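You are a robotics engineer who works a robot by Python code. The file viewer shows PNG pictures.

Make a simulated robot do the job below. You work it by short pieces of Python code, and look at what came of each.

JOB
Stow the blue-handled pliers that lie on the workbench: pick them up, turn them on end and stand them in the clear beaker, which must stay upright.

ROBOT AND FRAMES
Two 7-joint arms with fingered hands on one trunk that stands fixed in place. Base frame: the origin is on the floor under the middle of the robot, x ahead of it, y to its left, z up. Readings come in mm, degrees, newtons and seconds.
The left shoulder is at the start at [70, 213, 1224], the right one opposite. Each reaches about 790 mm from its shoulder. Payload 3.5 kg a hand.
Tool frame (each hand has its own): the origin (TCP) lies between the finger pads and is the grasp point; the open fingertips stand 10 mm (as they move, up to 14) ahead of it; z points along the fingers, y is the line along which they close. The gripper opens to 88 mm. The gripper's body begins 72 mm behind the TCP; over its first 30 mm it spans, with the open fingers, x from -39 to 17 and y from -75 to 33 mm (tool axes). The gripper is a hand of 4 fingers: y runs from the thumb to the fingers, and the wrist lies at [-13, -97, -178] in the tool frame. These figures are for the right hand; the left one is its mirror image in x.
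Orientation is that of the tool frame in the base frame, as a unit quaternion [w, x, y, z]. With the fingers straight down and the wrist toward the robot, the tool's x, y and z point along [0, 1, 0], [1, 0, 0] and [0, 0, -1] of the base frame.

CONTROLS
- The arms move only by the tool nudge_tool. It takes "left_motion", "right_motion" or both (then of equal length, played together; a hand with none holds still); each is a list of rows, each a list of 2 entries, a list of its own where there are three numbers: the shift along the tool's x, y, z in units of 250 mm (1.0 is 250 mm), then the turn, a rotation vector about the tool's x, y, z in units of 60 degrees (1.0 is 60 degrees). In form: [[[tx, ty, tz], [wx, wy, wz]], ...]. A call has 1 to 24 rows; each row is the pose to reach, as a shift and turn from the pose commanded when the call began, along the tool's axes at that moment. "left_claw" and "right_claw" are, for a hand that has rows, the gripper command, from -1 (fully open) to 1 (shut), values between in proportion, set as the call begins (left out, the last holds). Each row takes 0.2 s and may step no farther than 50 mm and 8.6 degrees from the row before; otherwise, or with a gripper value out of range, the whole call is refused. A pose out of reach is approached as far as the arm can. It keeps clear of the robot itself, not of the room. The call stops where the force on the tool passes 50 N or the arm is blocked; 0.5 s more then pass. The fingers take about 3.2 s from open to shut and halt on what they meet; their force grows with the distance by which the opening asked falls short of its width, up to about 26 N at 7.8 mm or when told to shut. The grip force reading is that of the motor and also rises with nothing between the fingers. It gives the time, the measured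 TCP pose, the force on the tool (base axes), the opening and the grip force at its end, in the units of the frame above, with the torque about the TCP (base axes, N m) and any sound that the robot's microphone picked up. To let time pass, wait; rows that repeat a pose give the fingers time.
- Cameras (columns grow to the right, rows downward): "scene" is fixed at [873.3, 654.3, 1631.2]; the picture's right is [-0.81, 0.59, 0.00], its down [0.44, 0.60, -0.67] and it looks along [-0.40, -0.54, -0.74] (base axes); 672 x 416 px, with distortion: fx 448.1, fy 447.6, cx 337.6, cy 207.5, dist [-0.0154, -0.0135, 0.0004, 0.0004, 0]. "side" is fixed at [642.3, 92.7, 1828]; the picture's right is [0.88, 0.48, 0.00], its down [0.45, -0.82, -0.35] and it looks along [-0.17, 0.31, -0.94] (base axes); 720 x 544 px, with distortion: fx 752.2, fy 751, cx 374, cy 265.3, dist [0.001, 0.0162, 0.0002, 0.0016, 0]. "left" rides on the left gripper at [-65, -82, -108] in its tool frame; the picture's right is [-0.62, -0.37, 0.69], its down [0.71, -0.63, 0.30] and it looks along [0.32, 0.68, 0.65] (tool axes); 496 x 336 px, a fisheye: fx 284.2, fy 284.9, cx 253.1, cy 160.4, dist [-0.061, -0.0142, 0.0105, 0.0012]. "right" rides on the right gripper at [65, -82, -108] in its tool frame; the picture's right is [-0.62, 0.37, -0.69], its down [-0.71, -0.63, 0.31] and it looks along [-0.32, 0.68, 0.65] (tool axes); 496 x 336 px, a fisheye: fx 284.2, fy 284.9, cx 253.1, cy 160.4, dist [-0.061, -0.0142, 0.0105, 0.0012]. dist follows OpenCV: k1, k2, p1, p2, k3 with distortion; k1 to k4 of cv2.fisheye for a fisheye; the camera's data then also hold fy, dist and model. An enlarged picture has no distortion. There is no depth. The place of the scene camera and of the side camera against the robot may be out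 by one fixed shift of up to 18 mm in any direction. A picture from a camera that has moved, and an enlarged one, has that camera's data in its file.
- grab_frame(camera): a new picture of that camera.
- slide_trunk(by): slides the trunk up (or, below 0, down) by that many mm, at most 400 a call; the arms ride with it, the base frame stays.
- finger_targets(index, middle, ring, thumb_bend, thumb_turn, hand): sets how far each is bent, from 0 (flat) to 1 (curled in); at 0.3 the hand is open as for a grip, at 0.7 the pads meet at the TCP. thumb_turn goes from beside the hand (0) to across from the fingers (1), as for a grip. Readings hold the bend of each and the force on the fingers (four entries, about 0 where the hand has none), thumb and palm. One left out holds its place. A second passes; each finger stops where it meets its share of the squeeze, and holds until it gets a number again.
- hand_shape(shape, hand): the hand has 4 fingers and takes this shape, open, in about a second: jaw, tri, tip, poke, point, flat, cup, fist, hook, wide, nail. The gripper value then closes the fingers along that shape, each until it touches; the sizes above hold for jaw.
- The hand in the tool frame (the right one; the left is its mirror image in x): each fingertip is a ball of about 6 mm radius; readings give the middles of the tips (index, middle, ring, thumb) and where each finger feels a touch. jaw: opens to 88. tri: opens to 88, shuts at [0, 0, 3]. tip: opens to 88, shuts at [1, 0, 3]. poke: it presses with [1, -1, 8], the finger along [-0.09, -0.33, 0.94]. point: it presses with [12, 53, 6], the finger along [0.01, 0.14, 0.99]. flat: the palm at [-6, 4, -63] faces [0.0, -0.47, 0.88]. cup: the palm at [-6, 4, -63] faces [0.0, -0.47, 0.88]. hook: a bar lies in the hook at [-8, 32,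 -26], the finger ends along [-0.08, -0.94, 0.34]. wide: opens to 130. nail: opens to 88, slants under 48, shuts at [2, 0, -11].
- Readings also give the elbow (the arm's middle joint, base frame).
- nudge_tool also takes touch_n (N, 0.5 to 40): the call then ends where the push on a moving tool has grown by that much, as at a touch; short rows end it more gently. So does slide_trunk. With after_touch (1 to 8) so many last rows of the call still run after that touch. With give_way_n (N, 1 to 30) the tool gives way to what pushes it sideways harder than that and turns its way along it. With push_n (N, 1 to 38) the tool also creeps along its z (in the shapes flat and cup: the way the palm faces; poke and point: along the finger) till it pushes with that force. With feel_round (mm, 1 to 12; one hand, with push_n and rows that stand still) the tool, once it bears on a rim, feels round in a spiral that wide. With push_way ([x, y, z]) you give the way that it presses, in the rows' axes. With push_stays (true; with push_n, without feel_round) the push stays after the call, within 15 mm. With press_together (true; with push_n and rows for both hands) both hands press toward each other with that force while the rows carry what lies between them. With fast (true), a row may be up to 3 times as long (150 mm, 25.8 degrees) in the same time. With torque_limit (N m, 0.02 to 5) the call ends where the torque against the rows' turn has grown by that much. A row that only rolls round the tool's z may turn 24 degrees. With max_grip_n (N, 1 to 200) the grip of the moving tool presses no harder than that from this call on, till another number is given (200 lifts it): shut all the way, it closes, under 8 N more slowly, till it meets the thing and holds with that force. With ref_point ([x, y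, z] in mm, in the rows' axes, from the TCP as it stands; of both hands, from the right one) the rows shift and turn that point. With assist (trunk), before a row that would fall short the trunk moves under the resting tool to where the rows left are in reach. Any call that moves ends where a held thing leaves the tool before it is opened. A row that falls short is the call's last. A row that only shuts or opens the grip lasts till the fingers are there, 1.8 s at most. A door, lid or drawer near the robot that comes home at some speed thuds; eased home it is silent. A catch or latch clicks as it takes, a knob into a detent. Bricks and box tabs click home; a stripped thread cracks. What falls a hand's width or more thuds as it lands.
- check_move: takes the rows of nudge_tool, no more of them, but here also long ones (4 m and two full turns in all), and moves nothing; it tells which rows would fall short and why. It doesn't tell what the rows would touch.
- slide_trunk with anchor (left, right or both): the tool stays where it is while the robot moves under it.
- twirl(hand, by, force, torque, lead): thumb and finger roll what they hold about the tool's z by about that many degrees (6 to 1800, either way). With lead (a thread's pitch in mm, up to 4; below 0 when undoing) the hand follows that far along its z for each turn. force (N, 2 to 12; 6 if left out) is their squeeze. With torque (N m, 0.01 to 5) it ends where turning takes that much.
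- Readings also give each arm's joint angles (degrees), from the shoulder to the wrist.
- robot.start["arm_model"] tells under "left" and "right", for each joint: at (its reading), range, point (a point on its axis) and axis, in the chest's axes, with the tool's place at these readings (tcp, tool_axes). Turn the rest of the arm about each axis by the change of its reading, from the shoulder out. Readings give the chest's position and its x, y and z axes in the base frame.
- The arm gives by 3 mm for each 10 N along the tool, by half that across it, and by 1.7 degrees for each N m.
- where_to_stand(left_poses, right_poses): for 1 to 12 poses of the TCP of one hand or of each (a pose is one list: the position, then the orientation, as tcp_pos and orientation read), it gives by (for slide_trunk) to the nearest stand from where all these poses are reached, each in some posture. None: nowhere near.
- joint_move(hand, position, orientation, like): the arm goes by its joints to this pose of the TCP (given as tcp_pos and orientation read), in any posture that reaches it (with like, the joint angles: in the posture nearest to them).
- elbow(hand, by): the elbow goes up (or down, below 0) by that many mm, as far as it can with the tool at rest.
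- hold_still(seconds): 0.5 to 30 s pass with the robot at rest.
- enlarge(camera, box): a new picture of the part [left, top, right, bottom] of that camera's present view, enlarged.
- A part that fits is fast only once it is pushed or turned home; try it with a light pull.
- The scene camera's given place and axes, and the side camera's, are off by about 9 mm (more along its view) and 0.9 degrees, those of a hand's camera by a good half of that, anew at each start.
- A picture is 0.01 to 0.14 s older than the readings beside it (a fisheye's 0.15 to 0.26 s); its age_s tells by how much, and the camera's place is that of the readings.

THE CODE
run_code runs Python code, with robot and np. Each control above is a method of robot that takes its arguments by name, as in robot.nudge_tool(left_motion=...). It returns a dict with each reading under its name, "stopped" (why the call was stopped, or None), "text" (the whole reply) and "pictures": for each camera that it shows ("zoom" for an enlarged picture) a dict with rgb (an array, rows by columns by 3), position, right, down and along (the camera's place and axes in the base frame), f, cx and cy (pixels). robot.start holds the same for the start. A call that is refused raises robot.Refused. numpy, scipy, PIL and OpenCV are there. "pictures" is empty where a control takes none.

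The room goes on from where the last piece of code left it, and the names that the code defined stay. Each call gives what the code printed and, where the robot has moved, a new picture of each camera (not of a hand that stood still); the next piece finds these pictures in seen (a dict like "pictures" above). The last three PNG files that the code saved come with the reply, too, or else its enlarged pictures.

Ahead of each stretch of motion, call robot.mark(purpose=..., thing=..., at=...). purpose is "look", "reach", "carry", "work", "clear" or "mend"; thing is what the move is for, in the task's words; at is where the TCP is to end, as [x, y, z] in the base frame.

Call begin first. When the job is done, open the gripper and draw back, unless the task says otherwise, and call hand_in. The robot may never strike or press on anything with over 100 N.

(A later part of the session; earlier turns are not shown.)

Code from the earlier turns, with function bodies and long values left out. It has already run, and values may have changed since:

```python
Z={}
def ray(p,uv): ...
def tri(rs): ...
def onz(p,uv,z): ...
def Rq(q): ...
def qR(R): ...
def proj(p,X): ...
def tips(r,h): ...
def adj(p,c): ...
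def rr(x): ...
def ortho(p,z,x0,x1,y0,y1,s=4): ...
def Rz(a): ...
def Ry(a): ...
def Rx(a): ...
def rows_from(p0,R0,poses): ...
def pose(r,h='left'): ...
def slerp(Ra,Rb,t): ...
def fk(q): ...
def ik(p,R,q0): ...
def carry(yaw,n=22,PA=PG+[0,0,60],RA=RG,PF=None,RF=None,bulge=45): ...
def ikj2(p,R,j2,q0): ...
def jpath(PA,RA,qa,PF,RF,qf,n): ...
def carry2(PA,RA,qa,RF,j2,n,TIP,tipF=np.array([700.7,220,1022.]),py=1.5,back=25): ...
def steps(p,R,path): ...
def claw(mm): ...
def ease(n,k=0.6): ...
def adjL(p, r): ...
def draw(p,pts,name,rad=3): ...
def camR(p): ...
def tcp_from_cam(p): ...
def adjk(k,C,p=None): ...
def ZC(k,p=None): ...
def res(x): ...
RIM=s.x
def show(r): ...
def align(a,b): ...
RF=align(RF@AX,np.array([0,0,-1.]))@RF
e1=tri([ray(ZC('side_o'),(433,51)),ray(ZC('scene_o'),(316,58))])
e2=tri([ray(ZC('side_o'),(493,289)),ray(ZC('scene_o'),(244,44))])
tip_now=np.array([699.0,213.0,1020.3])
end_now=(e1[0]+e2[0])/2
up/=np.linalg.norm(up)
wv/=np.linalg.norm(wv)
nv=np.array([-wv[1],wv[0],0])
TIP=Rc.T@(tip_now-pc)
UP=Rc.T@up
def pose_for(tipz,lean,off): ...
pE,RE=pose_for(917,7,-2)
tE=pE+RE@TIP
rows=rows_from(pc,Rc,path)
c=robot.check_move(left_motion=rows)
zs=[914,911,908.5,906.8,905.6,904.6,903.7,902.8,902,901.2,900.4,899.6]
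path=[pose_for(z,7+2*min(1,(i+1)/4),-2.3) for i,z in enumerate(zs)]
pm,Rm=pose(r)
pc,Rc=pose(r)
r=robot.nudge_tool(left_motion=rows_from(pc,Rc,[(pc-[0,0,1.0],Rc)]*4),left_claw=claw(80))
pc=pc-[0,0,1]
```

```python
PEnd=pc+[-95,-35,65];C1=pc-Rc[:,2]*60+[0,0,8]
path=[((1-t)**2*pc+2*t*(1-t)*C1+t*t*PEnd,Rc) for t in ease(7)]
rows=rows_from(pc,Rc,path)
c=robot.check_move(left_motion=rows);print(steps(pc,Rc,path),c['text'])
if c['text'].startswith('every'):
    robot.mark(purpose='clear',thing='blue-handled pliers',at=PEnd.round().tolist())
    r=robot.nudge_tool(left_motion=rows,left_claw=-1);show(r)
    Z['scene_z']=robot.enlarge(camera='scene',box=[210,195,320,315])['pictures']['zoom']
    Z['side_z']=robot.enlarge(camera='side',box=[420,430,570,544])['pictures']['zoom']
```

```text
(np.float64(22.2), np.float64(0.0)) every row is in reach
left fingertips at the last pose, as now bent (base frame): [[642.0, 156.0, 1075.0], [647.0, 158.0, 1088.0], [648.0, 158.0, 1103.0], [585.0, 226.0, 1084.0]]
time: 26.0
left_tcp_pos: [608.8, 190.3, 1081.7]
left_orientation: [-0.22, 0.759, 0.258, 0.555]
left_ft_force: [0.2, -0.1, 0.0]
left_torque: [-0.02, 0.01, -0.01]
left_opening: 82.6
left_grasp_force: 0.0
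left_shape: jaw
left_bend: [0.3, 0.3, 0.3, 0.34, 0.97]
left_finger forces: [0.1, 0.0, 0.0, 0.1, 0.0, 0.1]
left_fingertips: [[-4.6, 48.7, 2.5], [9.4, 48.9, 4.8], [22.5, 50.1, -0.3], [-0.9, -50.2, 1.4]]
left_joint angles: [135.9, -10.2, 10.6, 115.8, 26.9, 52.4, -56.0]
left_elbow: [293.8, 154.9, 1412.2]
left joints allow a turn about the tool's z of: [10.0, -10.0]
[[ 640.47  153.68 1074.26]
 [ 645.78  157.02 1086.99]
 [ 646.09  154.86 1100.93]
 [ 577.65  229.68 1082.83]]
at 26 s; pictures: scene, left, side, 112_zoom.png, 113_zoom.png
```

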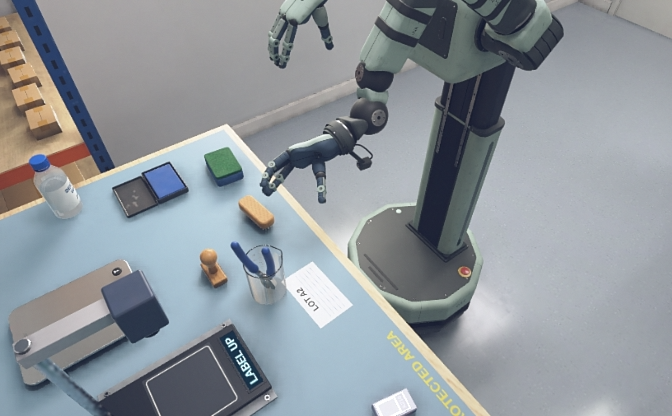

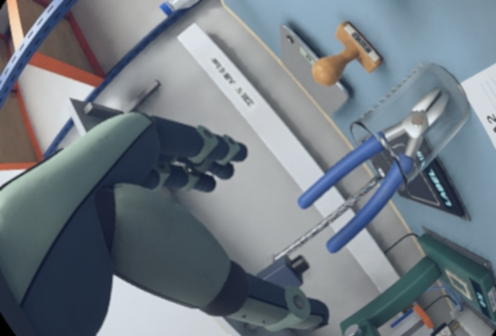

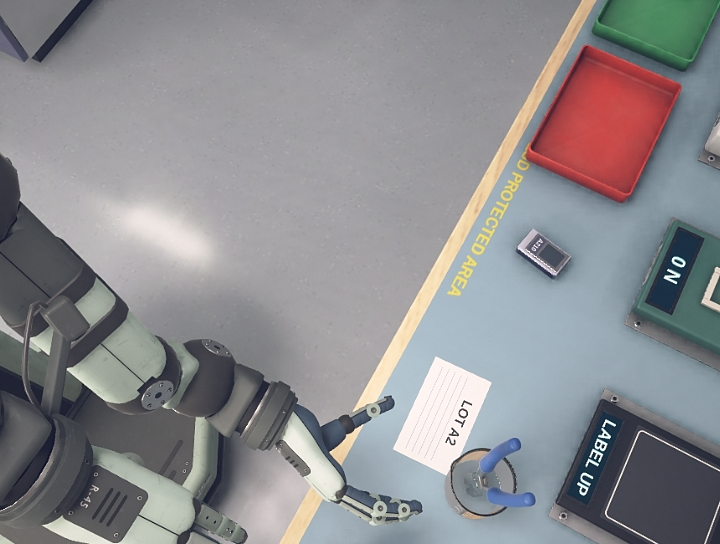

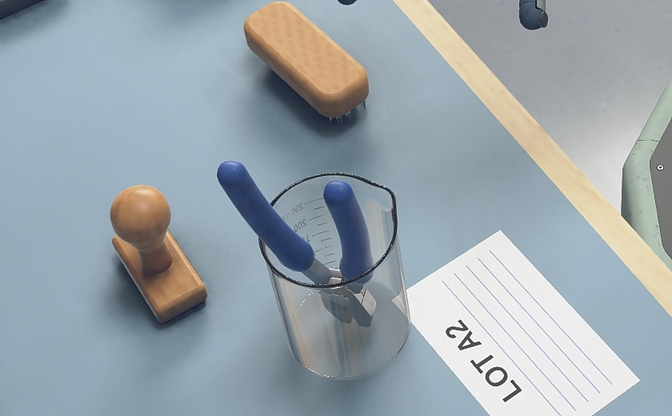

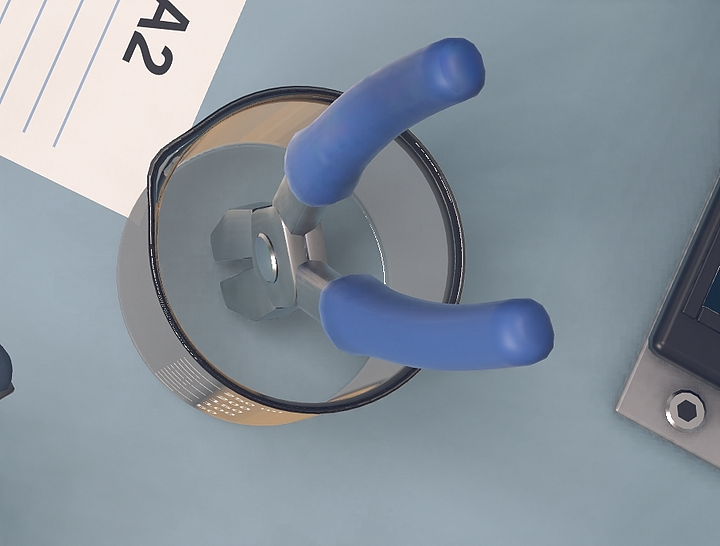

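Request:
hand_in()

```text
Handed in.
```

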